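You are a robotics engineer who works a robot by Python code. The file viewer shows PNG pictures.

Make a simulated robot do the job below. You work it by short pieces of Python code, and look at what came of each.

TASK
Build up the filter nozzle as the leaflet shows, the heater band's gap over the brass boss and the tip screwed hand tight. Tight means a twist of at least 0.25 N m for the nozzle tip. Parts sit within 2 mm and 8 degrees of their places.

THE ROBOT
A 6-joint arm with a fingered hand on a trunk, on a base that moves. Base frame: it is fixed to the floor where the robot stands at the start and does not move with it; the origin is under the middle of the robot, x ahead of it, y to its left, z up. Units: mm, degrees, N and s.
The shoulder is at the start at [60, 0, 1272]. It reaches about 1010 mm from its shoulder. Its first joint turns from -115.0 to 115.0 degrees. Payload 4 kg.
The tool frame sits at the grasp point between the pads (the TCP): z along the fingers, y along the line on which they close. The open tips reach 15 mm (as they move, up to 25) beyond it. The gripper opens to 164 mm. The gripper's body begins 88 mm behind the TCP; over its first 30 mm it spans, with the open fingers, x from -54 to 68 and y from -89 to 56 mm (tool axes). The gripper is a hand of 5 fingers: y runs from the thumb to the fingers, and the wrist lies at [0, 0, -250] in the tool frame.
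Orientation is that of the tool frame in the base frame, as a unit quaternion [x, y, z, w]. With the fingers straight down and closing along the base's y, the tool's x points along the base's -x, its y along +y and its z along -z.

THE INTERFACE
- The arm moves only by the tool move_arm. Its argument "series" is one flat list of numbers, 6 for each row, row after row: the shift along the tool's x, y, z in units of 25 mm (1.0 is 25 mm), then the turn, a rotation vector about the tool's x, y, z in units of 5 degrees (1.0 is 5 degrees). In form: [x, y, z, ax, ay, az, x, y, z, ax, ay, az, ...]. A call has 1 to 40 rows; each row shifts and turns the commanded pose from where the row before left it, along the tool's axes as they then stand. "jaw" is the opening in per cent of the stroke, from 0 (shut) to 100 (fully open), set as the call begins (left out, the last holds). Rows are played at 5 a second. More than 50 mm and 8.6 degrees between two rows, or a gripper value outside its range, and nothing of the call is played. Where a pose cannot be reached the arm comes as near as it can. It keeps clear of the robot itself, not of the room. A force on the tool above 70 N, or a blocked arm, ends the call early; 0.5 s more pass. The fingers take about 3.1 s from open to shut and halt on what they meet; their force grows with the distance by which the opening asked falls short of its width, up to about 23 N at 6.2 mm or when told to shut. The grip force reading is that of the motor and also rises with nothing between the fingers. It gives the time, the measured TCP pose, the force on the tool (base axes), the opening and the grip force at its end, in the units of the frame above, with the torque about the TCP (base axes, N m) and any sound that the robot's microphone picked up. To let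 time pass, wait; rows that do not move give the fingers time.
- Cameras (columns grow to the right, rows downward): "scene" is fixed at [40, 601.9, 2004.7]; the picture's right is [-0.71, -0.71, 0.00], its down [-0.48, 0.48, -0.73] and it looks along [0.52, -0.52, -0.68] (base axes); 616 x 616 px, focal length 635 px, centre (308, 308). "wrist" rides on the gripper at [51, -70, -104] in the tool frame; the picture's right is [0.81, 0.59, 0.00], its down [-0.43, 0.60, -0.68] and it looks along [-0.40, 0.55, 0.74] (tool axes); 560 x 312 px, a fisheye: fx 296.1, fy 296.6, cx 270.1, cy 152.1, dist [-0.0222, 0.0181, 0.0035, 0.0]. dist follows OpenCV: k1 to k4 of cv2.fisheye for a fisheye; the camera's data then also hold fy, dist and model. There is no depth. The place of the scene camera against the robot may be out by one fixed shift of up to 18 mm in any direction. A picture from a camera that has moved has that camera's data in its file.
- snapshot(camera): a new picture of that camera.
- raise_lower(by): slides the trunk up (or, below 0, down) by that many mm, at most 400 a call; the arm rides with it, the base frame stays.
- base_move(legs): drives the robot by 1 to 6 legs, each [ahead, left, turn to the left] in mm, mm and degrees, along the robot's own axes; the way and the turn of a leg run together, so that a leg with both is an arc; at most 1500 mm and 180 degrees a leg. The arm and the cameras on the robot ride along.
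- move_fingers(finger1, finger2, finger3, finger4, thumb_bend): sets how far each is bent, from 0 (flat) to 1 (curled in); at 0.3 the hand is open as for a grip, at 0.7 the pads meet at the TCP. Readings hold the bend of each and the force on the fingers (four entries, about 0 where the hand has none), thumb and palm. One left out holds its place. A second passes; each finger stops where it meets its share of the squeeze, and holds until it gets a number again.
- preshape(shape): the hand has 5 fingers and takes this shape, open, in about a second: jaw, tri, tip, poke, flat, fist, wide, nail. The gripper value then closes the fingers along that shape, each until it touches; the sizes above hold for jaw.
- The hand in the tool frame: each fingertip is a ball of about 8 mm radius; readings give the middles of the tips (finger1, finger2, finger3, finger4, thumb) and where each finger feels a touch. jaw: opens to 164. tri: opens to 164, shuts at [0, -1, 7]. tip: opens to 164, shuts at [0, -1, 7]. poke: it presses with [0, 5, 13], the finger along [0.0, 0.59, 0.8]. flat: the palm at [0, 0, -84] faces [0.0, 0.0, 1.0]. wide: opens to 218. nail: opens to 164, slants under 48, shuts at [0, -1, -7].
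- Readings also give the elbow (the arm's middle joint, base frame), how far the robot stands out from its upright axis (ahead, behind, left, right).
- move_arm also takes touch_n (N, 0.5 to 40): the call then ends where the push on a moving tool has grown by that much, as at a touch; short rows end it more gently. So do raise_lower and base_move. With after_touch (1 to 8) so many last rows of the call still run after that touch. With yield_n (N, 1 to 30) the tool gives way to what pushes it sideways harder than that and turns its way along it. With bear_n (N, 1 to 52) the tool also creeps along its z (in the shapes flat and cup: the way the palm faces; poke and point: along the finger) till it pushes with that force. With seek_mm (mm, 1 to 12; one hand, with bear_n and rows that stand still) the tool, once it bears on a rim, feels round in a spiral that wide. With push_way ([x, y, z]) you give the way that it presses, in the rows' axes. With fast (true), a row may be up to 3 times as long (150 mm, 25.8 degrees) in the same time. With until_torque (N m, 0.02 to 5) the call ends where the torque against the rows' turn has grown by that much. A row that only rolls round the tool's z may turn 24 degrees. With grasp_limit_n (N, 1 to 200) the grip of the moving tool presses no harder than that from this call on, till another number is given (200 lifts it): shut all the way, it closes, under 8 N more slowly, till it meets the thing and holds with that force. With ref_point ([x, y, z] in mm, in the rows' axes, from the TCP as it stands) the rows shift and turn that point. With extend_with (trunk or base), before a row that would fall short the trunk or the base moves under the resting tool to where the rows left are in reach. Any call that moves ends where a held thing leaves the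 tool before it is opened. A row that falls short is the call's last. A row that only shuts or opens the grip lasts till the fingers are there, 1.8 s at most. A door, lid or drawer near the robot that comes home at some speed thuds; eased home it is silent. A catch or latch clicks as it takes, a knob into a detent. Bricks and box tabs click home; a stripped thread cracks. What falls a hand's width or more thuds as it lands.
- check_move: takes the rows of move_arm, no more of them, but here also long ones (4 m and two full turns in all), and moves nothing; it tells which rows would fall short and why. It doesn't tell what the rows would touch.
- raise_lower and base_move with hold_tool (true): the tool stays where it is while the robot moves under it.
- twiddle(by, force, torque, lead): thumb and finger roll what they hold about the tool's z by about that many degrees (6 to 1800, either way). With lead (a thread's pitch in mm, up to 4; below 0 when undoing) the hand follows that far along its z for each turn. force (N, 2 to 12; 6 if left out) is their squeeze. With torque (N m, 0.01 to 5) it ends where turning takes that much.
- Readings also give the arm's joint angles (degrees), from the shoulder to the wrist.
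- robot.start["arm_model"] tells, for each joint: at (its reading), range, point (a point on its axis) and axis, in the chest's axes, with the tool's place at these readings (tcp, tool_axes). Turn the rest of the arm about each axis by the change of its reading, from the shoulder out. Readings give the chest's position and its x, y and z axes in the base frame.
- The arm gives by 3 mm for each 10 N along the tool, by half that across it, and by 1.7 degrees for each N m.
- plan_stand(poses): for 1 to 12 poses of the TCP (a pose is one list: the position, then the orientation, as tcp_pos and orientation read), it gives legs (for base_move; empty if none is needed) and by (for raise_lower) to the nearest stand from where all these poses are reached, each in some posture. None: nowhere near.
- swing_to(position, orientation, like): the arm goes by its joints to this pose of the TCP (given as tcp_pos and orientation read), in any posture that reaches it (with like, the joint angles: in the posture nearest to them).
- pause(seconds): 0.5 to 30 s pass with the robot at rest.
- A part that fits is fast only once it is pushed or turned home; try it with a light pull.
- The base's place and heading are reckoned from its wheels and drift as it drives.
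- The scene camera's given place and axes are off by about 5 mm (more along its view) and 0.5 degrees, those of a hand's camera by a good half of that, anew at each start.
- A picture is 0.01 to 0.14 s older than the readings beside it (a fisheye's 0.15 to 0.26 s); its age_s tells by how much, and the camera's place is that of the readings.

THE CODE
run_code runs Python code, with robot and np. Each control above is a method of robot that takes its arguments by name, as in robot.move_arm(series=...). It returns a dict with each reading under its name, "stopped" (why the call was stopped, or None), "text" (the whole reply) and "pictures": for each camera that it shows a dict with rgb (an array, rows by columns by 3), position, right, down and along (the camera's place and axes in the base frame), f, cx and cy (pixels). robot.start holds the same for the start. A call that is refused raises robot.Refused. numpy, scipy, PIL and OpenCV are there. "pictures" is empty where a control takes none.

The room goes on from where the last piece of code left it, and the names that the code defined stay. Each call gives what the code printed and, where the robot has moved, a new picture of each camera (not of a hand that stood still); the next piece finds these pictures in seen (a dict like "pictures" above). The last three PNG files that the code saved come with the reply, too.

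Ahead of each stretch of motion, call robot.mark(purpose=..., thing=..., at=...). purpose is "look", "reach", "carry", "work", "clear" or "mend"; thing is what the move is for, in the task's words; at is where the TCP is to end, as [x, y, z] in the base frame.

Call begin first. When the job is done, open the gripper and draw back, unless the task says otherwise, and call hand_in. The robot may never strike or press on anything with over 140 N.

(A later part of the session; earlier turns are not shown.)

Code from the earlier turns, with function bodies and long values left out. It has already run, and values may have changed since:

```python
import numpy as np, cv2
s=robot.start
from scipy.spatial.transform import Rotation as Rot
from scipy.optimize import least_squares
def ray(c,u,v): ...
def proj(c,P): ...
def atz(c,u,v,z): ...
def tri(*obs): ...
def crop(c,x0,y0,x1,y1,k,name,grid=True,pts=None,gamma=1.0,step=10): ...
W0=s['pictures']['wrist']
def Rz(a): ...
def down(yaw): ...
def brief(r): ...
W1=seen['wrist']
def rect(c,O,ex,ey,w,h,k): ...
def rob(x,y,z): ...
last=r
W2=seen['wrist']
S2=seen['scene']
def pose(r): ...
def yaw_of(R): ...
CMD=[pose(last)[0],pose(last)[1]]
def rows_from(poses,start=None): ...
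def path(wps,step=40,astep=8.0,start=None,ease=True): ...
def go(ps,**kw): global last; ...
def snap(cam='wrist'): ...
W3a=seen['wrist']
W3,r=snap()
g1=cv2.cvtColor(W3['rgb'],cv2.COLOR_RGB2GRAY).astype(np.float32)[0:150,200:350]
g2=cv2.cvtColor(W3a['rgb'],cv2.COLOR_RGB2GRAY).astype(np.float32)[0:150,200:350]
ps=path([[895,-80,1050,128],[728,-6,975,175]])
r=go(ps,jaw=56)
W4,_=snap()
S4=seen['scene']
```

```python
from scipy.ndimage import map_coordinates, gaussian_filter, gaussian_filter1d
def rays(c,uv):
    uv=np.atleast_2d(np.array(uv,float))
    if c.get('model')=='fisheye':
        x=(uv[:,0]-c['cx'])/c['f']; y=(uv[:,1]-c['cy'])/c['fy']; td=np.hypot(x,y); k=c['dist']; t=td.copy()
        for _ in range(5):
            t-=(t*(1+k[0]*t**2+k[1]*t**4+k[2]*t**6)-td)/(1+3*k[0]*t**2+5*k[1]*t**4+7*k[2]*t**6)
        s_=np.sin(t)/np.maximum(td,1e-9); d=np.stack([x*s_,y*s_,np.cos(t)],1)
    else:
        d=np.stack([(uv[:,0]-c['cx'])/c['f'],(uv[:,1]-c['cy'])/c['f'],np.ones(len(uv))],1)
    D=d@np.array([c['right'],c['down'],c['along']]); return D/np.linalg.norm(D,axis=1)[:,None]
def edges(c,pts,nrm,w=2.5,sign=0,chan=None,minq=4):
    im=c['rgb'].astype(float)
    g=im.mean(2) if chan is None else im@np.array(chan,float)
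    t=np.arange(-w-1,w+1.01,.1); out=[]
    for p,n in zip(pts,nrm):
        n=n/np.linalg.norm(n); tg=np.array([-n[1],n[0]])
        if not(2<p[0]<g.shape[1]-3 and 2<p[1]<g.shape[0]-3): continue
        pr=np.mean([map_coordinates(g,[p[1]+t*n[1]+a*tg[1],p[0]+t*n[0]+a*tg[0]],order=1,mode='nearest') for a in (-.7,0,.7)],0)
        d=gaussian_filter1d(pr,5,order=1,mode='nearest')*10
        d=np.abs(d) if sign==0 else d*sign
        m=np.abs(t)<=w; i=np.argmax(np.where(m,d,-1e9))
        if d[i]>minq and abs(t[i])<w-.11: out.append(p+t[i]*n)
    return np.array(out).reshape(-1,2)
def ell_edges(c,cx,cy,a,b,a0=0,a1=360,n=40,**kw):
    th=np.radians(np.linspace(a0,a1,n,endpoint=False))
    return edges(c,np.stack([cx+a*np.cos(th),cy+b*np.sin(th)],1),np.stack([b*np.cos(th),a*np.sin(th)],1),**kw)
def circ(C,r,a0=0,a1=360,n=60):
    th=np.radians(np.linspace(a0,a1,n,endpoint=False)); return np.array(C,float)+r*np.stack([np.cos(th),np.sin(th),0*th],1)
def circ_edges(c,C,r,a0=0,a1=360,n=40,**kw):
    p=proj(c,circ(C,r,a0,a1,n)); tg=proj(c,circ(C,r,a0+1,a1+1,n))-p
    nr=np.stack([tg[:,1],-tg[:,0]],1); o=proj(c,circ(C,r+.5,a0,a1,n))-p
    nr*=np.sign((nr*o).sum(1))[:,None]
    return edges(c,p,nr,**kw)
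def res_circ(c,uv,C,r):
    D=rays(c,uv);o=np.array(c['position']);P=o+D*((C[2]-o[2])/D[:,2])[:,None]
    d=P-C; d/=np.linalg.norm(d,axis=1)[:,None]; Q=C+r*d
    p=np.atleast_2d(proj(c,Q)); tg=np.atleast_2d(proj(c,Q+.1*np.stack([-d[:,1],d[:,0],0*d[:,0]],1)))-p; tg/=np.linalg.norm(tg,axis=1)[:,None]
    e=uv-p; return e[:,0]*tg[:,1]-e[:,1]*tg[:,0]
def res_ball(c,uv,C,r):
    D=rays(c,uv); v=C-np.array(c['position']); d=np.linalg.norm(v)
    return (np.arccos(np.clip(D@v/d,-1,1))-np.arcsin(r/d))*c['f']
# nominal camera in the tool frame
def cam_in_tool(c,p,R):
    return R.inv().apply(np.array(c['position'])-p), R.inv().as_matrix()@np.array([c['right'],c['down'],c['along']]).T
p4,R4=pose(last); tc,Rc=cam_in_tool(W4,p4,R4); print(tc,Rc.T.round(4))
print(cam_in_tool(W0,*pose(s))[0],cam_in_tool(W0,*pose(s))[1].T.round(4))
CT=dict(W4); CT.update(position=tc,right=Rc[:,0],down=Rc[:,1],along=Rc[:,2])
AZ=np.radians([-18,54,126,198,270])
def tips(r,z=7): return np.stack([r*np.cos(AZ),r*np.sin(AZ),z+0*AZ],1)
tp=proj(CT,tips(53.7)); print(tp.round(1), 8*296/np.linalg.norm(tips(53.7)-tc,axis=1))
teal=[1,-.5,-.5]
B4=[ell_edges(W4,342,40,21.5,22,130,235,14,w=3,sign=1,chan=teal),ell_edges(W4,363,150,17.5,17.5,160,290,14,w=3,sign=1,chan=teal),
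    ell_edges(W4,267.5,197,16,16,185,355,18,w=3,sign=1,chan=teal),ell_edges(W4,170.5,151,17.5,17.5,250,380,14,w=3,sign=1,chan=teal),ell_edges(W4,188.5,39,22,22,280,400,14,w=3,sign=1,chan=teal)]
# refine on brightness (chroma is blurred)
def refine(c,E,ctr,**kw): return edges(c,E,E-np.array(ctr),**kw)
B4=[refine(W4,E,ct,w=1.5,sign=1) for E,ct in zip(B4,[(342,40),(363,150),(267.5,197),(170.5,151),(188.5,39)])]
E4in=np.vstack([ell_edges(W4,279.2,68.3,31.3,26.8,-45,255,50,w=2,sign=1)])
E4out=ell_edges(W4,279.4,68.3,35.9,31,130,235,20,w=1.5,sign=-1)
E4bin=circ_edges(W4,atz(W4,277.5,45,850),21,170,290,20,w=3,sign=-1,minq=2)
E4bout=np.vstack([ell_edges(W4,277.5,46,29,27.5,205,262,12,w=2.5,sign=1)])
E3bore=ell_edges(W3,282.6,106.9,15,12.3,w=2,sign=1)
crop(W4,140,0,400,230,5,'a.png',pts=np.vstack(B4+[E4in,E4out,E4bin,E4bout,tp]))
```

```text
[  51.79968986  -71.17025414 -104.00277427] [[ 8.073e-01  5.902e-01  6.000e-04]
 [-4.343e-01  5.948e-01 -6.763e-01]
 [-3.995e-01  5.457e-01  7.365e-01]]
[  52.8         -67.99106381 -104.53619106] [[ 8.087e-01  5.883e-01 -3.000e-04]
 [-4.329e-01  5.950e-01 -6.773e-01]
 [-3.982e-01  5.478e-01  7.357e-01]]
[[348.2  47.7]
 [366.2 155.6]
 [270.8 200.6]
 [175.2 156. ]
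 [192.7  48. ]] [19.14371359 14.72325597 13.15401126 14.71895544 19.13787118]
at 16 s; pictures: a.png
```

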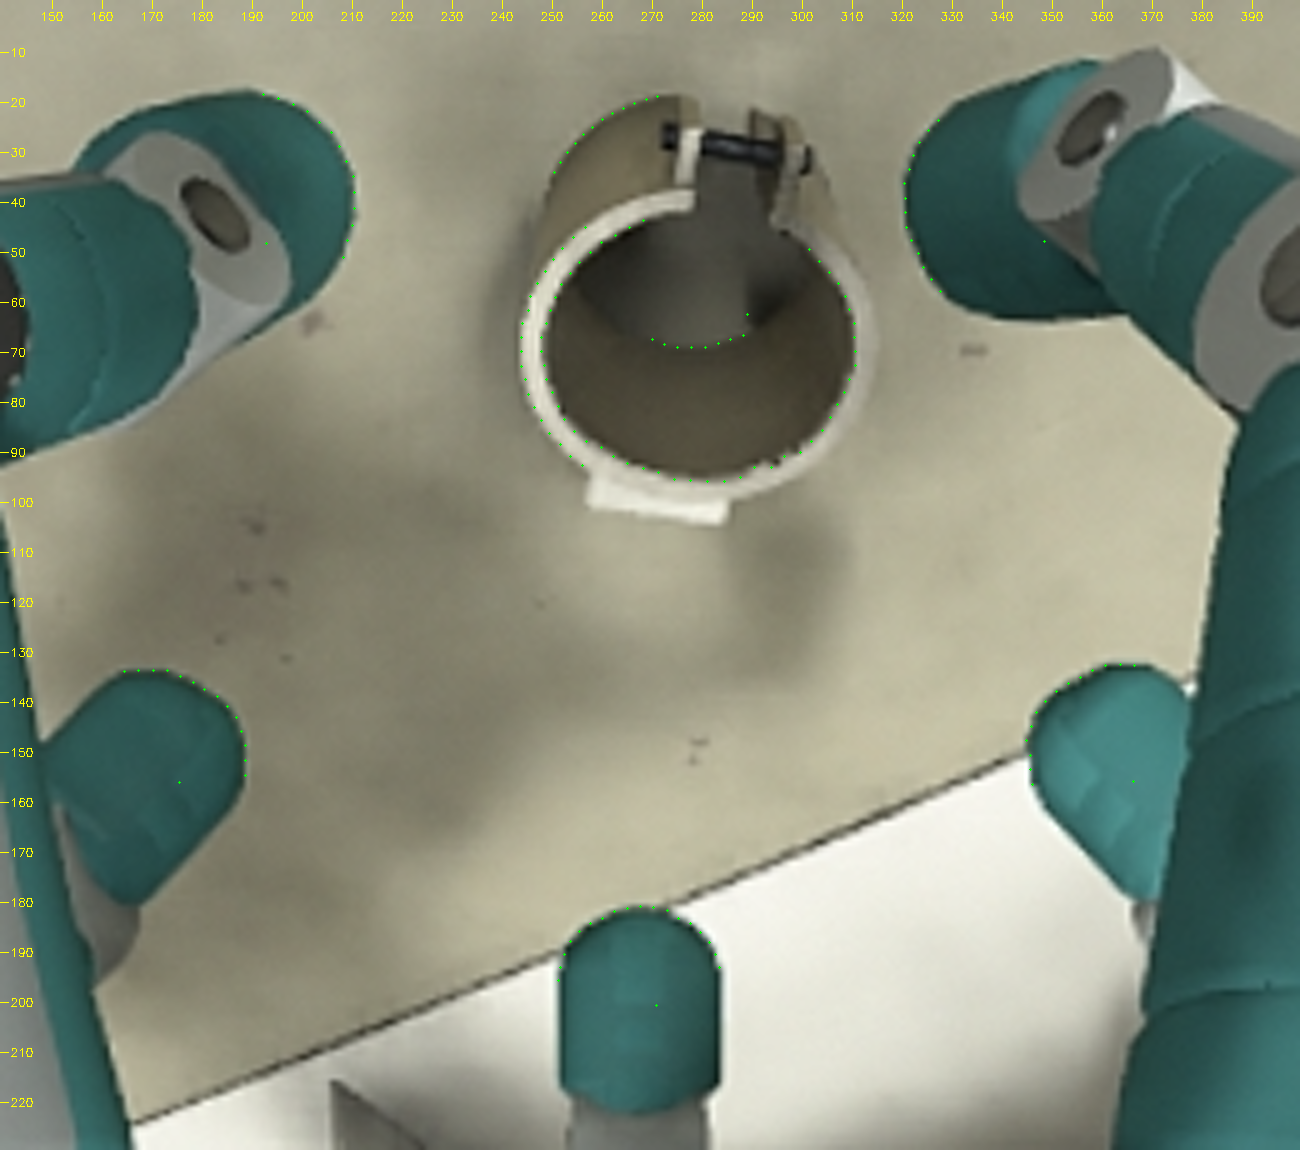

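```python
def camR(c):
    M=np.array([c['right'],c['down'],c['along']]).T; return Rot.from_matrix(M)
# nominal mounting
an=np.array([-0.3988,0.5468,0.7361]);rn=np.array([0.8080,0.5892,0]);an/=np.linalg.norm(an);rn-=an*(an@rn);rn/=np.linalg.norm(rn)
RN=Rot.from_matrix(np.array([rn,np.cross(an,rn),an]).T); TN=np.array([51,-70,-104.])
def tool_of(c):
    R=camR(c)*RN.inv(); return np.array(c['position'])-R.apply(TN),R
for c in (W0,W1,W2,W3,W4):
    p,R=tool_of(c); print(p.round(1),round(yaw_of(R),2),R.apply([0,0,1]).round(4))
def mk(c,p,R):
    M=R.as_matrix(); d=dict(c); d.update(position=p,right=M[:,0],down=M[:,1],along=M[:,2]); return d
def wcal(c,k,dv=np.zeros(6)):
    p,R=tool_of(c); p=p+dv[:3]; R=Rot.from_rotvec(dv[3:],degrees=True)*R
    return mk(c,p+R.apply(TN+k[:3]),R*RN*Rot.from_rotvec(k[3:6],degrees=True))
def tcal(k): return mk(W4,TN+k[:3],RN*Rot.from_rotvec(k[3:6],degrees=True))
def scal(k): return mk(S2,S2['position']+k[:3],camR(S2)*Rot.from_rotvec(k[3:6],degrees=True))
class Fit:
    def __init__(s): s.n={};s.x=[];s.pr=[]
    def add(s,name,v,sig=None):
        v=np.atleast_1d(np.array(v,float)); i=len(s.x); s.n[name]=slice(i,i+len(v)); s.x+=list(v)
        if sig is not None: s.pr.append((name,v.copy(),np.broadcast_to(np.array(sig,float),v.shape)))
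    def d(s,x): return {k:(x[v] if v.stop-v.start>1 else x[v.start]) for k,v in s.n.items()}
    def solve(s,fun,show=True):
        def F(x):
            d=s.d(x); return np.concatenate([np.ravel(a) for a in fun(d)]+[np.ravel((d[n]-v)/sg) for n,v,sg in s.pr])
        r=least_squares(F,np.array(s.x),loss='soft_l1',f_scale=1.5,x_scale='jac'); 
        sd=np.sqrt(np.diag(np.linalg.pinv(r.jac.T@r.jac))); d=s.d(r.x); e=s.d(sd)
        if show:
            for k in d: print(k,np.round(d[k],2),'+-',np.round(e[k],2))
            print('rms',[round(float(np.sqrt(np.mean(np.square(a)))),2) for a in fun(d)])
        return d
def fx(d,a,b,z):
    th=np.radians(d['fyaw']); u=np.array([np.cos(th),np.sin(th)]);v=np.array([-u[1],u[0]])
    return np.r_[d['fxy']+a*u+b*v,z]
def fpts(d):
    T=d['T'];a,b=d['plate'];h=d['blk'];zp=T+d['hp'];zb=T+d['hb']
    o={}
    for n,(i,j) in dict(NL=(-1,-1),NR=(1,-1),FL=(-1,1),FR=(1,1)).items():
        o['p'+n]=fx(d,i*a,j*b,zp);o['t'+n]=fx(d,i*a,j*b,T);o['b'+n]=fx(d,i*h,j*h,zb);o['c'+n]=fx(d,i*h,j*h,zp)
    o['bore']=fx(d,0,0,d['ztop']);o['sR']=fx(d,d['sx'],0,zp+d['sh']);o['sL']=fx(d,-d['sx'],0,zp+d['sh'])
    return o
OBS={'W2':dict(bore=(359.4,203.7),pFR=(318.3,154.3),pNL=(376.3,170),sR=(339.2,151.7),bNR=(358.5,156),bFR=(330.3,169.3),tNR=(353.3,133.3),cNR=(356.3,148.8)),
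 'W3':dict(pFR=(219.2,29.5),pNL=(334.3,80.7),sR=(257.8,21.7),bNR=(292.7,26.2),bFR=(239.8,52.7),cNR=(291.5,20),cFR=(241.3,45.7),bNL=(319.5,74.5)),
 'W4':dict(tFL=(505.6,86.2),pFL=(510.9,91.6),pNL=(509.9,142.3),tNL=(505.6,137.3),cFL=(530.3,89.7),bFL=(542,101.6),bNL=(537.8,140.3),sL=(521,117)),
 'S':dict(bore=(287,275.8),pFR=(262.7,301.7),pNL=(314.2,312.6),tFL=(289,328.6),pFL=(289,326.3),sL=(298.2,315.5),bFL=(285.6,311.7),cFL=(285.7,317),bFR=(271.3,298.7))}
def base_fit():
    f=Fit(); f.add('k',np.zeros(6),[3,3,3,.4,.4,.4]); f.add('ks',np.zeros(6),[15,15,15,1,1,1])
    f.add('fxy',[959,-237]);f.add('fyaw',-8.5);f.add('T',852);f.add('plate',[58,42]);f.add('blk',31);f.add('hp',8);f.add('hb',30);f.add('ztop',968);f.add('sx',47);f.add('sh',4);f.add('rb',12)
    f.add('band',[733,-13]);f.add('bh',45);f.add('bri',21);f.add('bro',24);f.add('rt',53.7,.3);f.add('zt',7,.3);f.add('rball',9)
    for n in ('W2','W3','W4'): f.add('d'+n,np.zeros(6),[.5,.5,.5,.08,.08,.08])
    return f
def base_res(d):
    C={n:wcal(globals()[n],d['k'],d['d'+n]) for n in ('W2','W3','W4')}; C['S']=scal(d['ks']); P=fpts(d); R=[]
    for n,o in OBS.items(): R.append((proj(C[n],[P[a] for a in o])-np.array(list(o.values())))/.4)
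    R.append(res_circ(C['W3'],E3bore,P['bore'],d['rb'])/.6)
    top=np.r_[d['band'],d['T']+d['bh']];bot=np.r_[d['band'],d['T']]
    R+=[res_circ(C['W4'],E4in,top,d['bri'])/.6,res_circ(C['W4'],E4out,top,d['bro'])/.6,res_circ(C['W4'],E4bin,bot,d['bri'])/.6,res_circ(C['W4'],E4bout,bot,d['bro'])/.6]
    R.append((proj(C['S'],top)-[287.4,393.8])/.3); R.append((proj(C['S'],bot)-[288,406.3])/.7)
    ct=tcal(d['k']); T=tips(d['rt'],d['zt'])
    R+=[res_ball(ct,B4[i],T[i],d['rball'])/.8 for i in range(5)]
    return R
D=base_fit().solve(base_res)
```

```text
[ 340.6 -374.3 1188.2] 0.07 [ 1.0e-04  2.7e-03 -1.0e+00]
[ 907.4 -444.7 1188.1] 80.89 [-2.4e-03  6.0e-04 -1.0e+00]
[1317.8 -363.2 1187.7] 80.69 [-8.0e-04  1.4e-03 -1.0e+00]
[1005.3 -260.6 1069.4] 87.88 [ 0.0033  0.0045 -1.    ]
[730.   -6.5 972.7] 175.0 [ 0.0078 -0.0015 -1.    ]
k [ 0.84  1.15 -0.58 -0.25  0.23  0.06] +- [0.45 0.51 0.94 0.14 0.09 0.08]
ks [35.65 -4.95 -0.99 -0.43  0.59  1.2 ] +- [ 7.45  7.12 11.04  0.33  0.32  0.34]
fxy [ 958.73 -239.36] +- [0.73 0.67]
fyaw -8.82 +- 0.19
T 858.28 +- 1.05
plate [59.46 41.18] +- [0.28 0.24]
blk 30.82 +- 0.17
hp 10.52 +- 0.51
hb 33.26 +- 0.55
ztop 973.88 +- 0.92
sx 46.71 +- 0.43
sh 3.98 +- 0.61
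rb 12.43 +- 0.1
band [734.93 -14.08] +- [0.67 0.62]
bh 42.76 +- 0.5
bri 20.47 +- 0.1
bro 23.49 +- 0.16
rt 54.05 +- 0.37
zt 7.01 +- 0.3
rball 9.77 +- 0.13
dW2 [-0.18 -0.15  0.09 -0.01  0.05  0.04] +- [0.49 0.48 0.49 0.08 0.08 0.08]
dW3 [-0.17 -0.23 -0.06  0.03 -0.04  0.01] +- [0.45 0.46 0.48 0.08 0.08 0.08]
dW4 [ 0.35  0.43 -0.03  0.01  0.01  0.11] +- [0.54 0.59 0.48 0.08 0.08 0.1 ]
rms [1.1, 0.93, 0.58, 1.01, 0.44, 0.75, 0.41, 1.94, 0.31, 0.31, 0.61, 0.27, 0.54, 0.51, 0.6, 0.42]
at 16 s; pictures: none, as the robot has not moved
```

```python
K=D['k']
C4=wcal(W4,K,D['dW4']); zt=D['T']+D['bh']
g=[atz(C4,*p,zt) for p in [(278.4,41.7),(294.3,45.3),(278.6,37.3),(295.3,42),(279.8,25.4),(296.2,28.5)]]
for i in (0,2,4):
    m=(g[i]+g[i+1])/2; print(np.linalg.norm(g[i]-g[i+1]).round(1),np.degrees(np.arctan2(*(m[:2]-D['band'])[::-1])).round(1),np.linalg.norm(m[:2]-D['band']).round(1))
bx=[atz(C4,*p,zt-12) for p in [(256.7,100.3),(284.7,104.4)]]; dd=bx[1]-bx[0]; print('box',np.degrees(np.arctan2(dd[1],dd[0]))+90,np.linalg.norm(dd), np.degrees(np.arctan2(*(D['band']-((bx[0]+bx[1])/2)[:2])[::-1])))
def sync():
    c,_=snap(); p,R=tool_of(c); CMD[0],CMD[1]=p,R; return c
def show(r):
    print({k:r.get(k) for k in ('stopped','time_s','tcp_pos','ft_force','ft_torque','finger_gap','gripper_force','finger forces','fingertips','joint angles')})
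    ex=[l for l in r['text'].split('\n') if not any(l.startswith(a) for a in ('time_s','tcp_pos','orientation','ft_','finger_gap','gripper_force','shape','finger forces','fingertips','joint angles','elbow','trunk travel','robot x','stands out','chest'))]
    print(ex)
sync()
robot.mark(purpose='reach',thing='heater band',at=[734.7,-14.3,896])
r=go(path([[734.7,-14.3,925,180],[734.7,-14.3,896,180]],step=25)); show(r)
W5,_=snap(); p,R=tool_of(W5); print(p.round(1),yaw_of(R),R.apply([0,0,1]).round(4))
C5=wcal(W5,K)
crop(W5,170,20,370,220,6,'a.png',pts=proj(C5,np.vstack([circ([*D['band'],zt],D['bri']),circ([*D['band'],zt],D['bro']),circ([*D['band'],D['T']],D['bro'])])))
```

```text
10.4 36.9 19.5
11.0 37.6 22.2
10.3 40.0 30.8
box 38.82051755304041 21.53948218616003 39.80095434383079
{'stopped': None, 'time_s': 17.8, 'tcp_pos': [731.8, -13.3, 898.6], 'ft_force': [-0.5, 0.7, -1.1], 'ft_torque': [-0.02, 0.02, -0.03], 'finger_gap': 91.3, 'gripper_force': 0.1, 'finger forces': [0.1, 0.0, 0.0, 0.1, 0.0, 0.0], 'fingertips': [[50.7, -16.8, 7.4], [30.7, 42.6, 6.4], [-31.6, 43.2, 7.5], [-50.7, -16.0, 6.3], [0.1, -54.5, 7.1]], 'joint angles': [-25.7, 54.6, 0.0, 87.5, 0.5, 37.7, -163.8]}
['bend: [0.48, 0.48, 0.48, 0.48, 0.48]', "joints allow a turn about the tool's z of: [330.0, -10.0]"]
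[733.1 -11.3 897.5] 179.90916816202932 [-5.2e-03 -3.0e-04 -1.0e+00]
at 18 s; pictures: scene, wrist, a.png
```

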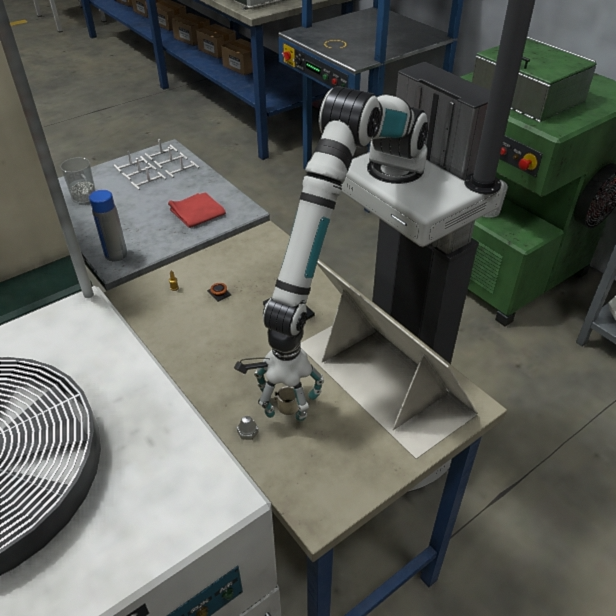

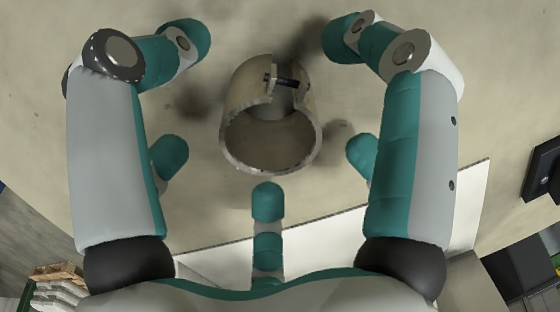

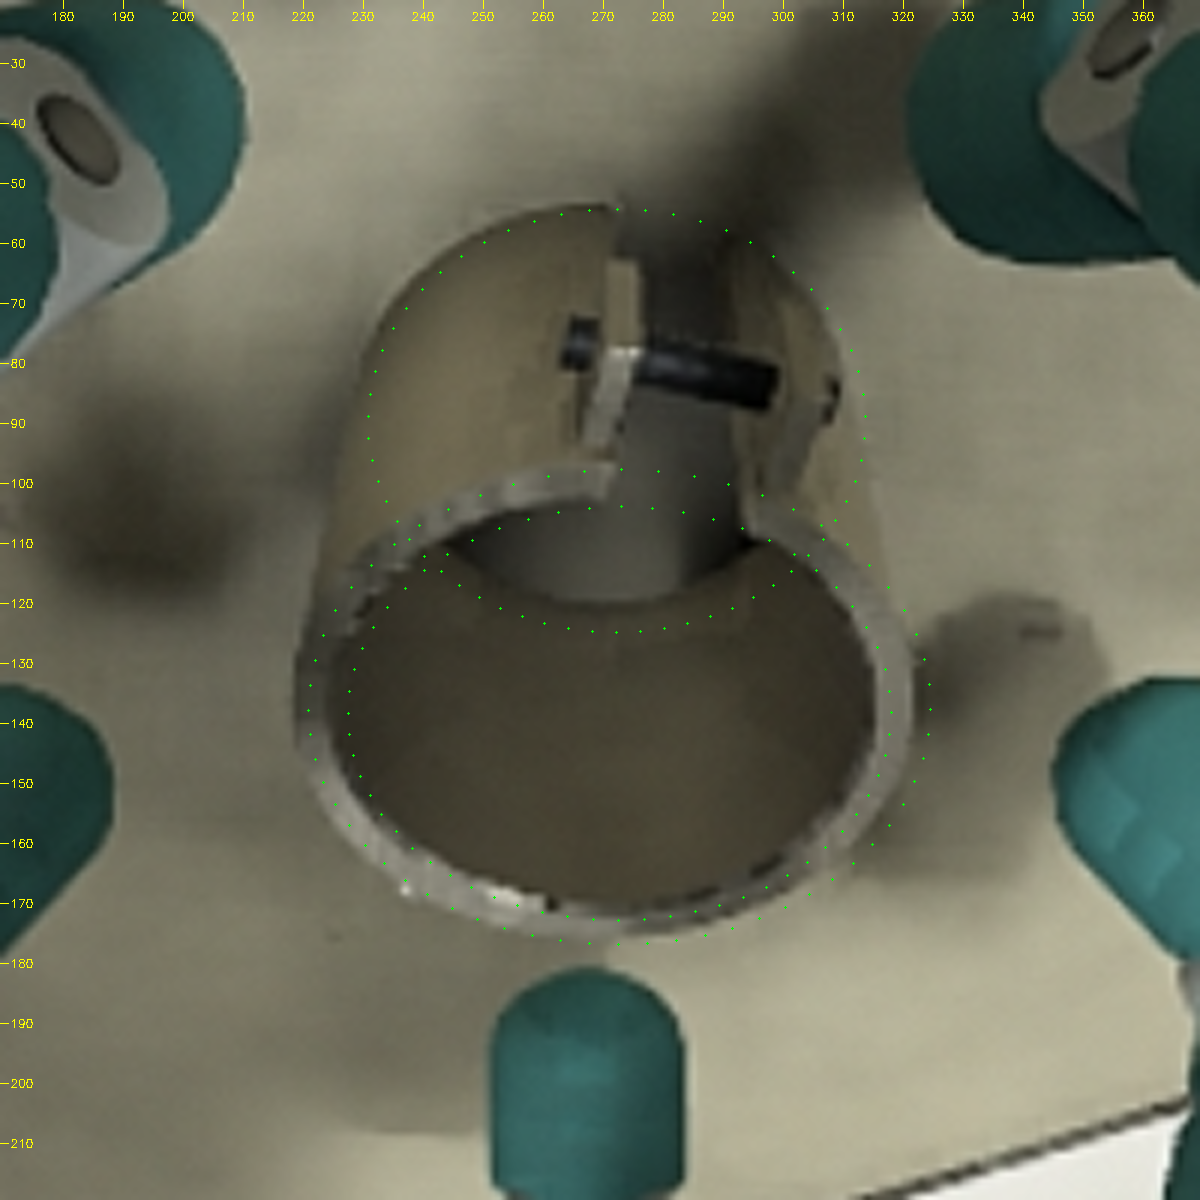

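```python
E5in=ell_edges(W5,270,136.7,45.7,34.3,-50,250,60,w=2,sign=1)
E5out=np.vstack([ell_edges(W5,270,136.2,51.7,39.3,-20,200,44,w=1.5,sign=0)])
E5bin=ell_edges(W5,270.5,89,36.5,31,50,130,14,w=2.5,sign=-1,minq=2)
E5bout=ell_edges(W5,270.5,89,41.5,35.5,200,268,14,w=2,sign=1)
crop(W5,200,40,340,190,8,'a.png',pts=np.vstack([E5in,E5out,E5bin,E5bout]),gamma=.7)
crop(W5,490,110,560,220,9,'b.png',gamma=.5,step=5)
def res5(d):
    C=wcal(W5,d['k'],d['dW5']);top=np.r_[d['band'],d['T']+d['bh']];bot=np.r_[d['band'],d['T']]
    return [res_circ(C,E5in,top,d['bri'])/.6,res_circ(C,E5out,top,d['bro'])/.6,res_circ(C,E5bin,bot,d['bri'])/.6,res_circ(C,E5bout,bot,d['bro'])/.6]
def base_fit():
    f=Fit(); f.add('k',np.zeros(6),[3,3,3,.4,.4,.4]); f.add('ks',np.zeros(6),[15,15,15,1,1,1])
    f.add('fxy',[959,-237]);f.add('fyaw',-8.5);f.add('T',856);f.add('plate',[58,42]);f.add('blk',31);f.add('hp',10);f.add('hb',32);f.add('ztop',972);f.add('sx',47);f.add('sh',4);f.add('rb',12)
    f.add('band',[734,-13]);f.add('bh',43);f.add('bri',20.5);f.add('bro',23.5);f.add('rt',53.7,.3);f.add('zt',7,.3);f.add('rball',9.5)
    for n in ('W2','W3','W4','W5'): f.add('d'+n,np.zeros(6),[.8,.8,.8,.12,.12,.12])
    return f
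D=base_fit().solve(lambda d: base_res(d)+res5(d))
p,R=tool_of(W5); p=p+D['dW5'][:3]; R=Rot.from_rotvec(D['dW5'][3:],degrees=True)*R
print('band top in tool',R.inv().apply(np.r_[D['band'],D['T']+D['bh']]-p),p)
```

```text
k [ 0.79  1.47 -0.12 -0.27  0.16  0.07] +- [0.4  0.46 0.87 0.14 0.09 0.08]
ks [34.51 -3.83 -0.92 -0.42  0.59  1.22] +- [ 7.52  7.22 11.03  0.33  0.32  0.34]
fxy [ 958.45 -238.99] +- [0.84 0.82]
fyaw -8.85 +- 0.2
T 857.59 +- 1.04
plate [59.5  41.22] +- [0.29 0.24]
blk 30.84 +- 0.17
hp 10.52 +- 0.51
hb 33.28 +- 0.54
ztop 973.26 +- 0.96
sx 46.73 +- 0.44
sh 3.99 +- 0.61
rb 12.43 +- 0.1
band [734.4  -13.35] +- [0.67 0.72]
bh 42.96 +- 0.35
bri 20.55 +- 0.1
bro 23.44 +- 0.13
rt 53.89 +- 0.31
zt 7.0 +- 0.3
rball 9.76 +- 0.12
dW2 [-0.23 -0.35  0.04 -0.03  0.06  0.07] +- [0.76 0.76 0.75 0.11 0.1  0.12]
dW3 [-0.28 -0.26 -0.15  0.03 -0.07  0.  ] +- [0.67 0.69 0.73 0.1  0.11 0.11]
dW4 [0.22 1.48 0.21 0.   0.03 0.16] +- [0.57 0.74 0.62 0.1  0.11 0.14]
dW5 [ 0.24 -0.35 -0.09  0.01  0.04  0.  ] +- [0.57 0.72 0.57 0.11 0.11 0.12]
rms [1.09, 0.9, 0.55, 1.01, 0.43, 0.76, 0.47, 1.92, 0.25, 0.31, 0.56, 0.26, 0.57, 0.44, 0.57, 0.39, 1.31, 0.49, 0.98, 0.34]
band top in tool [ 0.99343846  1.64797002 -3.15597448] [733.38708017 -11.69833656 897.39427602]
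at 18 s; pictures: a.png, b.png
```

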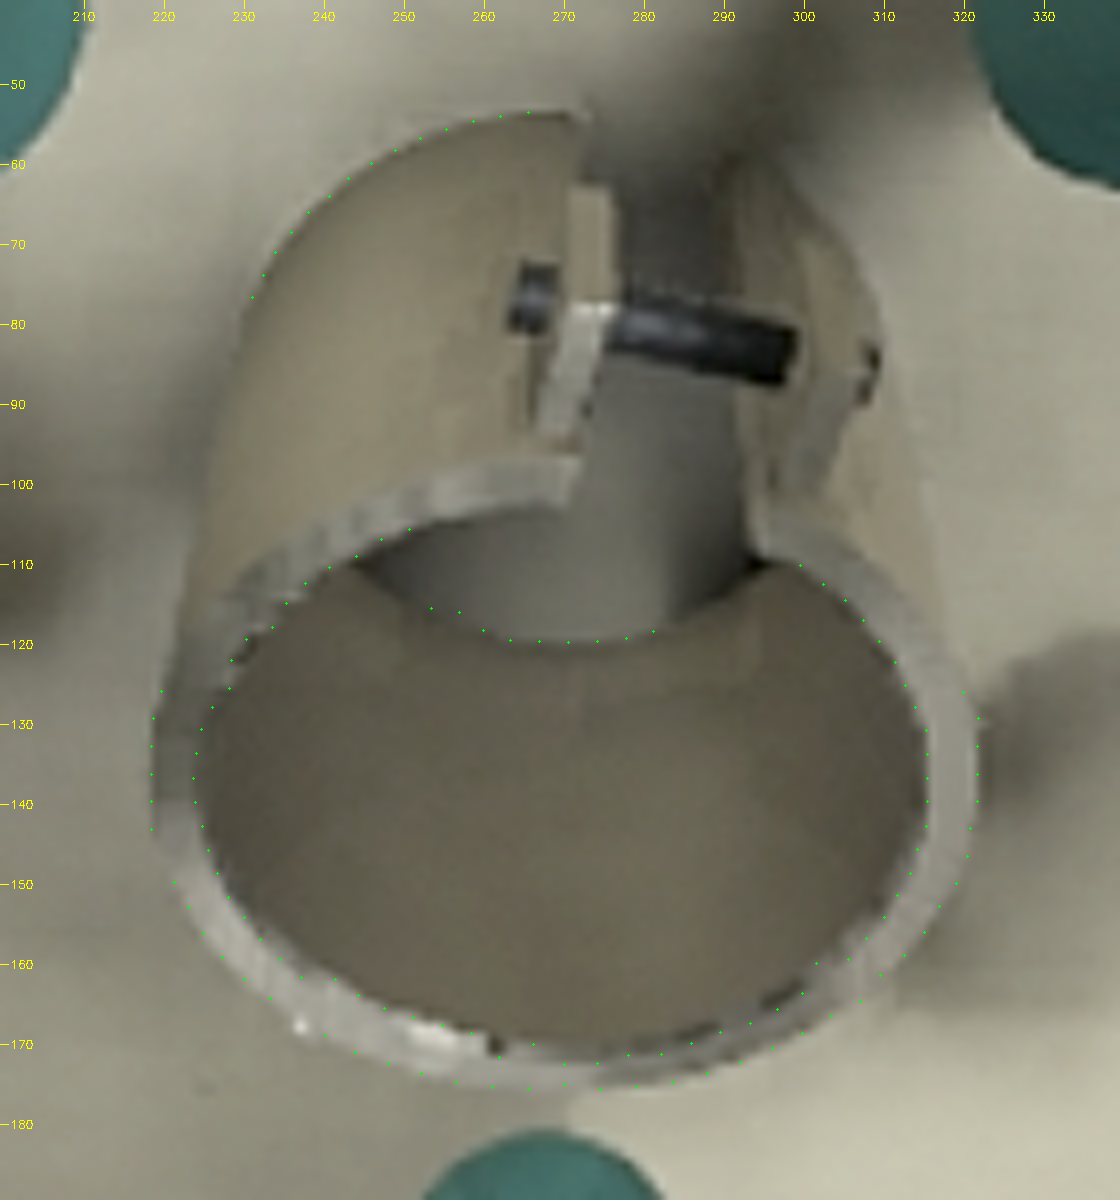

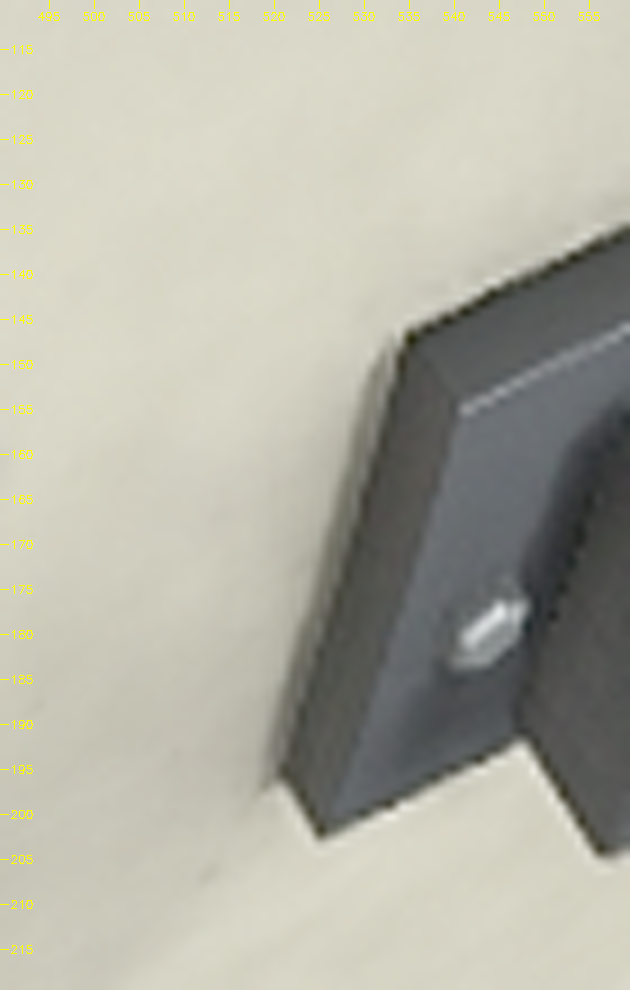

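```python
r=robot.move_fingers(finger2=0.63,finger4=0.63,thumb_bend=0.63); last=r; show(r)
W6,_=snap(); crop(W6,170,20,370,220,6,'a.png',gamma=.7,pts=np.vstack([E5in,E5bout]))
```

```text
{'stopped': None, 'time_s': 19.0, 'tcp_pos': [731.8, -13.3, 898.6], 'ft_force': [0.7, -0.2, 0.3], 'ft_torque': [0.0, 0.03, -0.01], 'finger_gap': 36.4, 'gripper_force': 4.4, 'finger forces': [0.0, 4.4, 0.0, 0.1, 4.0, 0.1], 'fingertips': [[50.7, -16.8, 7.4], [19.8, 29.2, 9.3], [-31.6, 43.2, 7.5], [-28.0, -9.4, 8.4], [0.1, -22.8, 7.3]], 'joint angles': [-25.7, 54.6, 0.0, 87.5, 0.5, 37.7, -163.8]}
['mean force: [-0.14, -0.08, -0.15]', 'bend: [0.48, 0.56, 0.48, 0.59, 0.63]', 'touch: [-, [18.1, 22.6, 11.0], -, -, [-0.1, -16.8, 7.3]]']
at 19 s; pictures: scene, wrist, a.png
```

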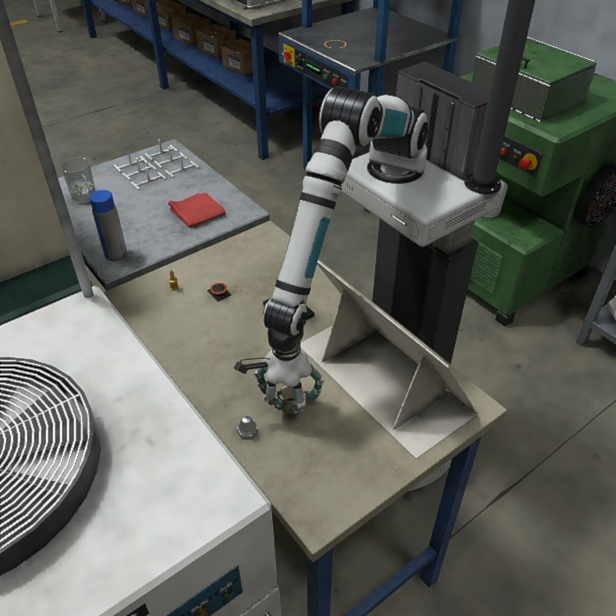

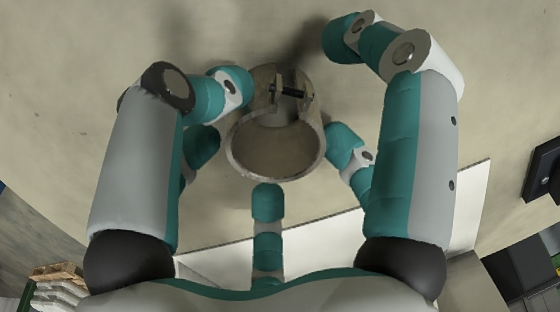

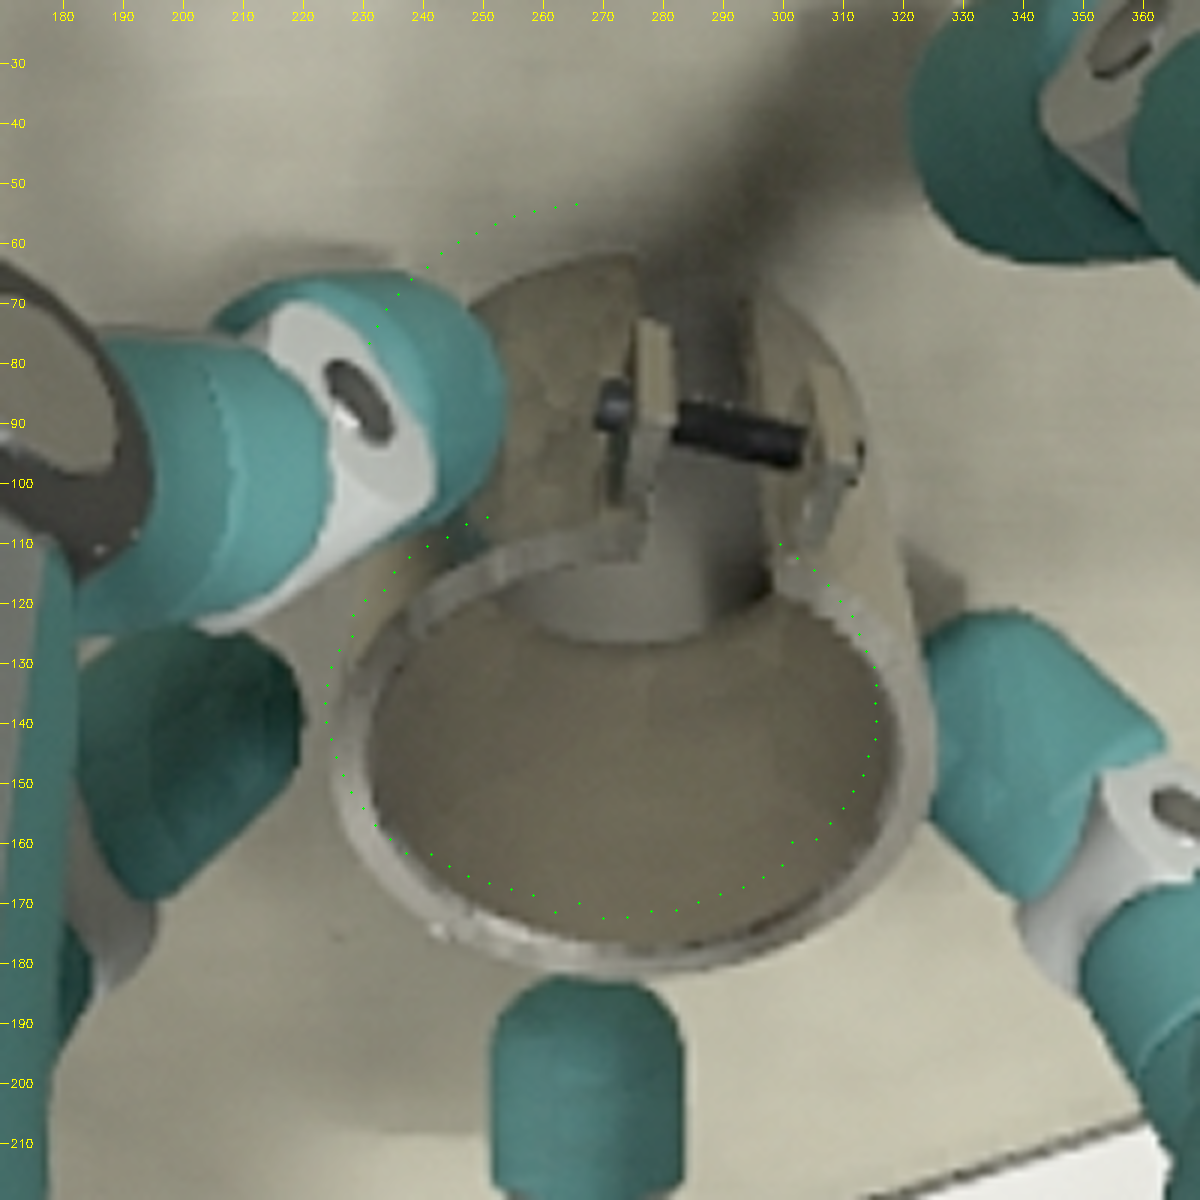

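```python
r=robot.move_fingers(finger2=0.60,finger4=0.64); last=r; show(r)
W6,_=snap(); crop(W6,170,20,370,220,6,'a.png',gamma=.7,pts=np.vstack([E5in,E5bout]))
```

```text
{'stopped': None, 'time_s': 20.0, 'tcp_pos': [731.6, -13.2, 898.8], 'ft_force': [-0.6, 0.9, 0.5], 'ft_torque': [0.0, 0.0, -0.01], 'finger_gap': 36.5, 'gripper_force': 8.7, 'finger forces': [0.0, 7.6, 0.0, 3.9, 5.6, 0.0], 'fingertips': [[50.7, -16.8, 7.4], [21.0, 28.3, 9.0], [-31.6, 43.2, 7.5], [-25.3, -8.5, 9.0], [0.0, -23.4, 8.2]], 'joint angles': [-25.7, 54.6, 0.0, 87.4, 0.5, 37.8, -163.8]}
['mean force: [-0.72, -0.17, 1.06]', 'bend: [0.48, 0.56, 0.48, 0.6, 0.64]', 'touch: [-, [17.4, 24.2, 10.2], -, [-20.3, -6.2, 9.4], [-0.6, -17.3, 8.6]]']
at 20 s; pictures: scene, wrist, a.png
```

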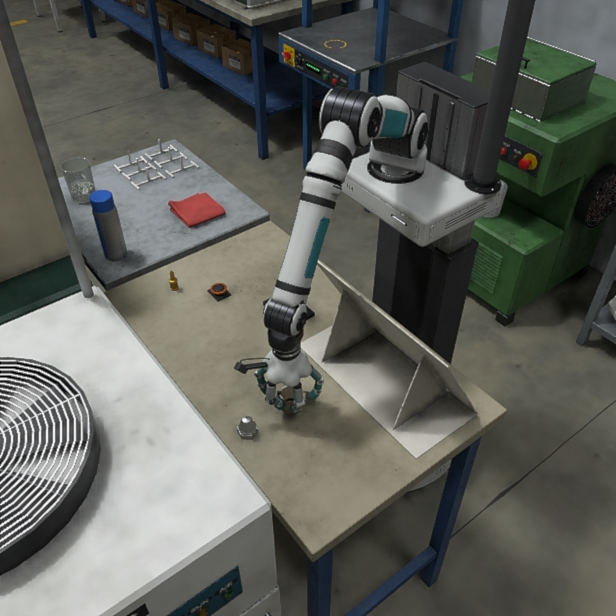

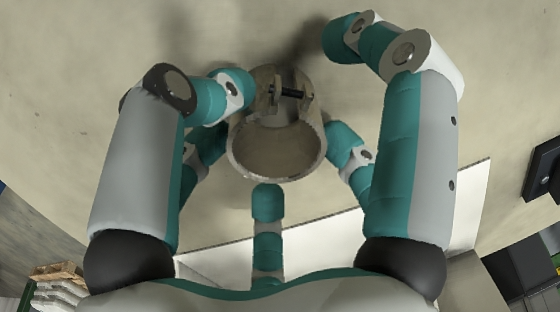

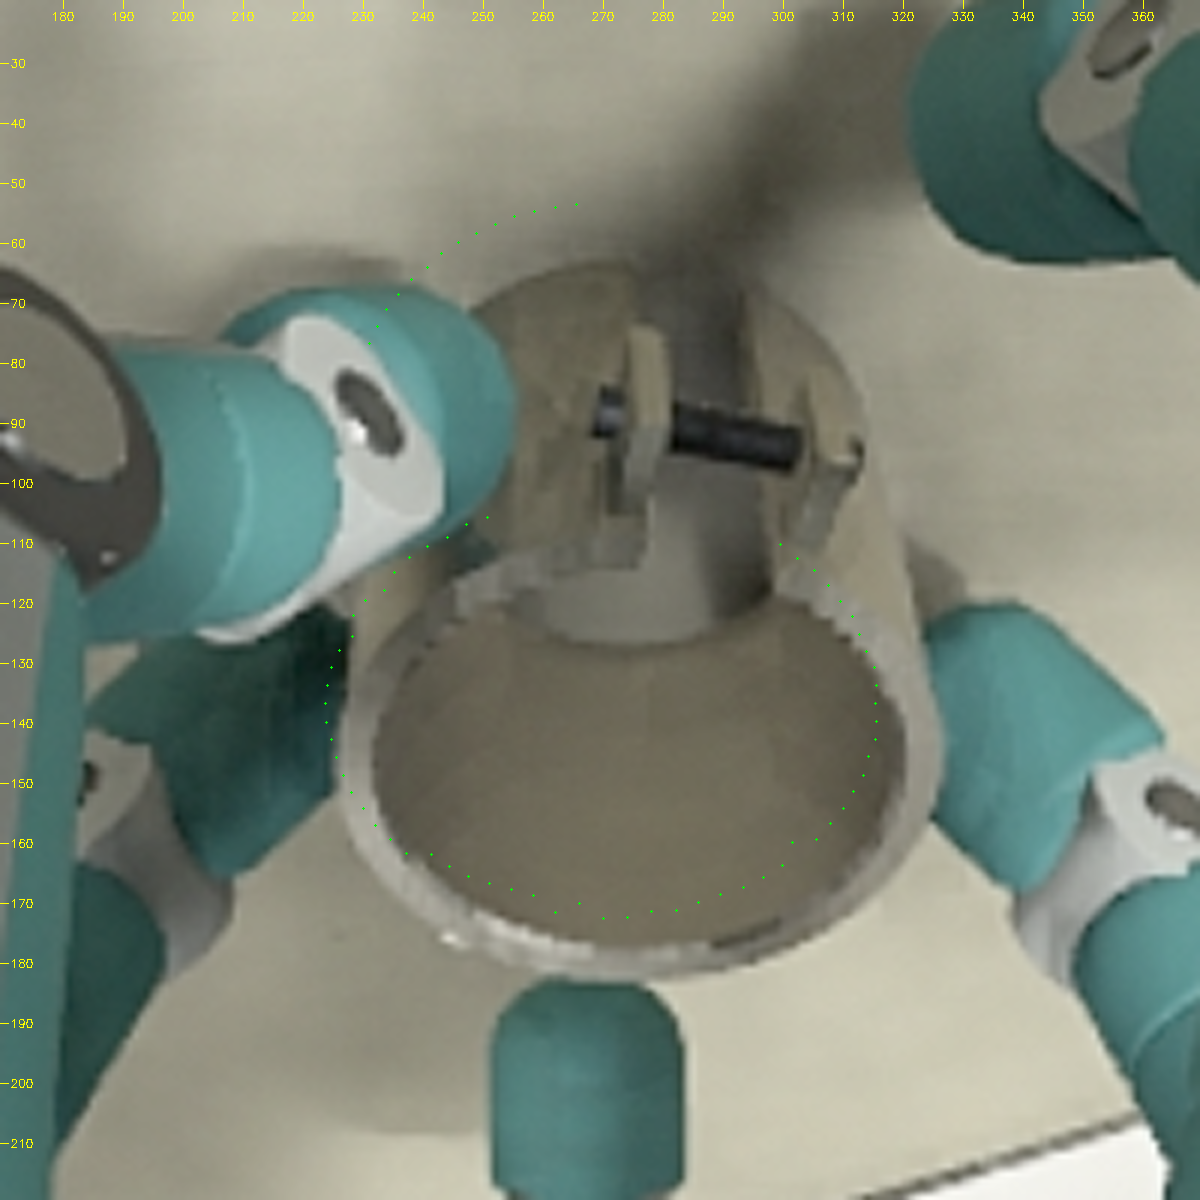

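```python
K=D['k']; BODY=np.array(D['fxy'])
CMD[0]=np.array([733.4,-11.7,897.4]); CMD[1]=down(179.9)
yawp=42.2; off=np.array([0.3,6.5,0]); tgt=np.r_[BODY,1028]-down(yawp).apply(off)
robot.mark(purpose='carry',thing='heater band',at=[float(x) for x in tgt])
ps=path([[734,-12,925,179],[790,-30,1010,150],[905,-85,1040,105],[950,-170,1040,70],[*tgt,yawp]])
print(len(ps),robot.check_move(series=rows_from(ps))['text'])
r=go(ps); show(r)
W7,_=snap(); p,R=tool_of(W7); print(tgt,p.round(1),yaw_of(R),R.apply([0,0,1]).round(4))
crop(W7,190,0,350,200,6,'a.png',gamma=.7)
```

```text
19 every row is in reach
fingertips at the last pose, as now bent (base frame): [[936.0, -293.0, 1020.0], [929.0, -240.0, 1017.0], [957.0, -194.0, 1020.0], [987.0, -236.0, 1018.0], [979.0, -264.0, 1019.0]]
{'stopped': None, 'time_s': 24.2, 'tcp_pos': [961.8, -247.8, 1025.5], 'ft_force': [0.5, -0.5, -0.7], 'ft_torque': [-0.01, -0.01, 0.02], 'finger_gap': 36.5, 'gripper_force': 8.2, 'finger forces': [0.0, 7.6, 0.0, 3.7, 5.2, 0.0], 'fingertips': [[50.7, -16.8, 7.4], [21.0, 28.3, 9.0], [-31.6, 43.2, 7.5], [-25.3, -8.5, 9.0], [0.0, -23.4, 8.2]], 'joint angles': [1.4, 11.1, 0.0, 139.6, 0.6, 29.2, -53.4]}
['bend: [0.48, 0.56, 0.48, 0.6, 0.64]', 'touch: [-, [17.7, 23.2, 9.7], -, [-19.6, -6.0, 8.8], [-0.4, -17.5, 7.3]]', "joints allow a turn about the tool's z of: [220.0, -120.0]"]
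[ 963.04124175 -243.59961871 1028.        ] [ 963.  -245.  1025.7] 42.30309083990999 [-0.0058  0.0031 -1.    ]
at 24 s; pictures: scene, wrist, a.png
```

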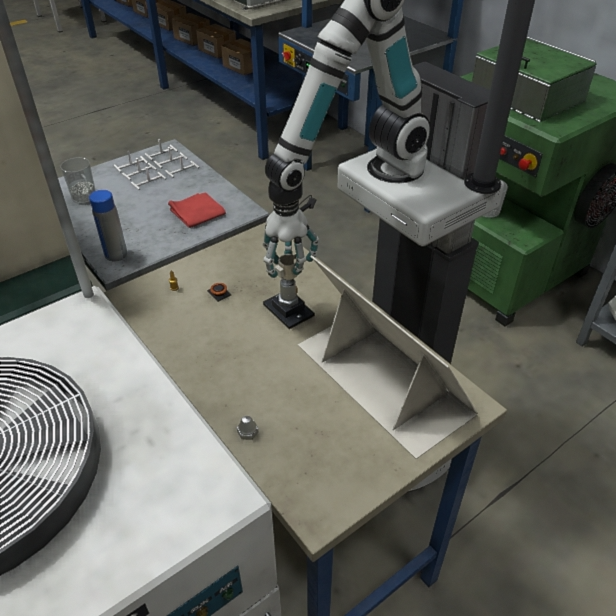

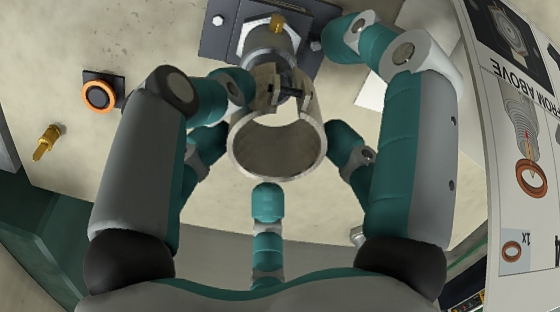

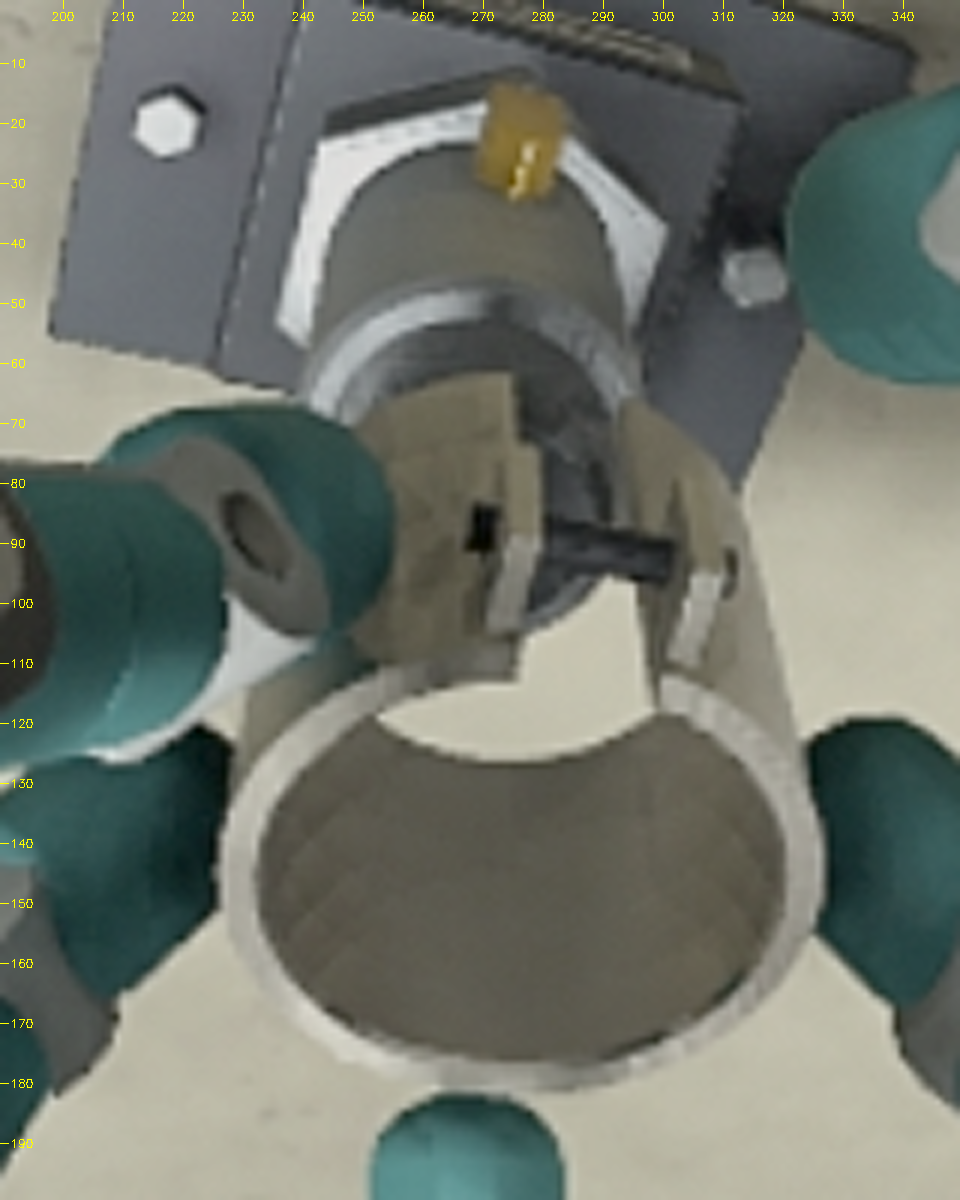

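```python
E7in=ell_edges(W7,276.3,145,44,31.7,-50,250,60,w=2,sign=1)
E7out=np.vstack([ell_edges(W7,276.3,144.5,50.5,37,-55,25,14,w=1.5,sign=0),ell_edges(W7,276.3,144.5,50.5,37,160,215,10,w=1.5,sign=0)])
E7bin=ell_edges(W7,275,96,35.5,30.7,52,128,16,w=2.5,sign=-1)
E7bout=np.vstack([ell_edges(W7,275,96,41,34.2,235,268,7,w=2,sign=-1,chan=[1,0,-1],minq=1.5),ell_edges(W7,275,96,41,34.2,302,330,6,w=2,sign=-1,chan=[1,0,-1],minq=1.5)])
E7bar=np.vstack([ell_edges(W7,268,46,24.8,22.8,200,265,14,w=2,sign=1),ell_edges(W7,268,46,24.8,22.8,310,350,8,w=2,sign=1)])
E7sh=ell_edges(W7,268.3,74,29.5,27,205,275,14,w=2.5,sign=-1)
E3bar=ell_edges(W3,280.5,70,19.8,17.5,195,305,20,w=2,sign=1)
E3sh=ell_edges(W3,281.5,93.5,22.5,19,225,330,18,w=2,sign=-1)
E3top=ell_edges(W3,282.6,106.9,18,15,200,340,18,w=1.5,sign=-1)
crop(W7,190,0,350,200,6,'a.png',gamma=.7,pts=np.vstack([E7in,E7out,E7bin,E7bout,E7bar,E7sh]))
crop(W3,240,30,325,130,10,'b.png',gamma=.7,pts=np.vstack([E3bar,E3sh,E3bore,E3top]))
```

```text
at 24 s; pictures: a.png, b.png
```

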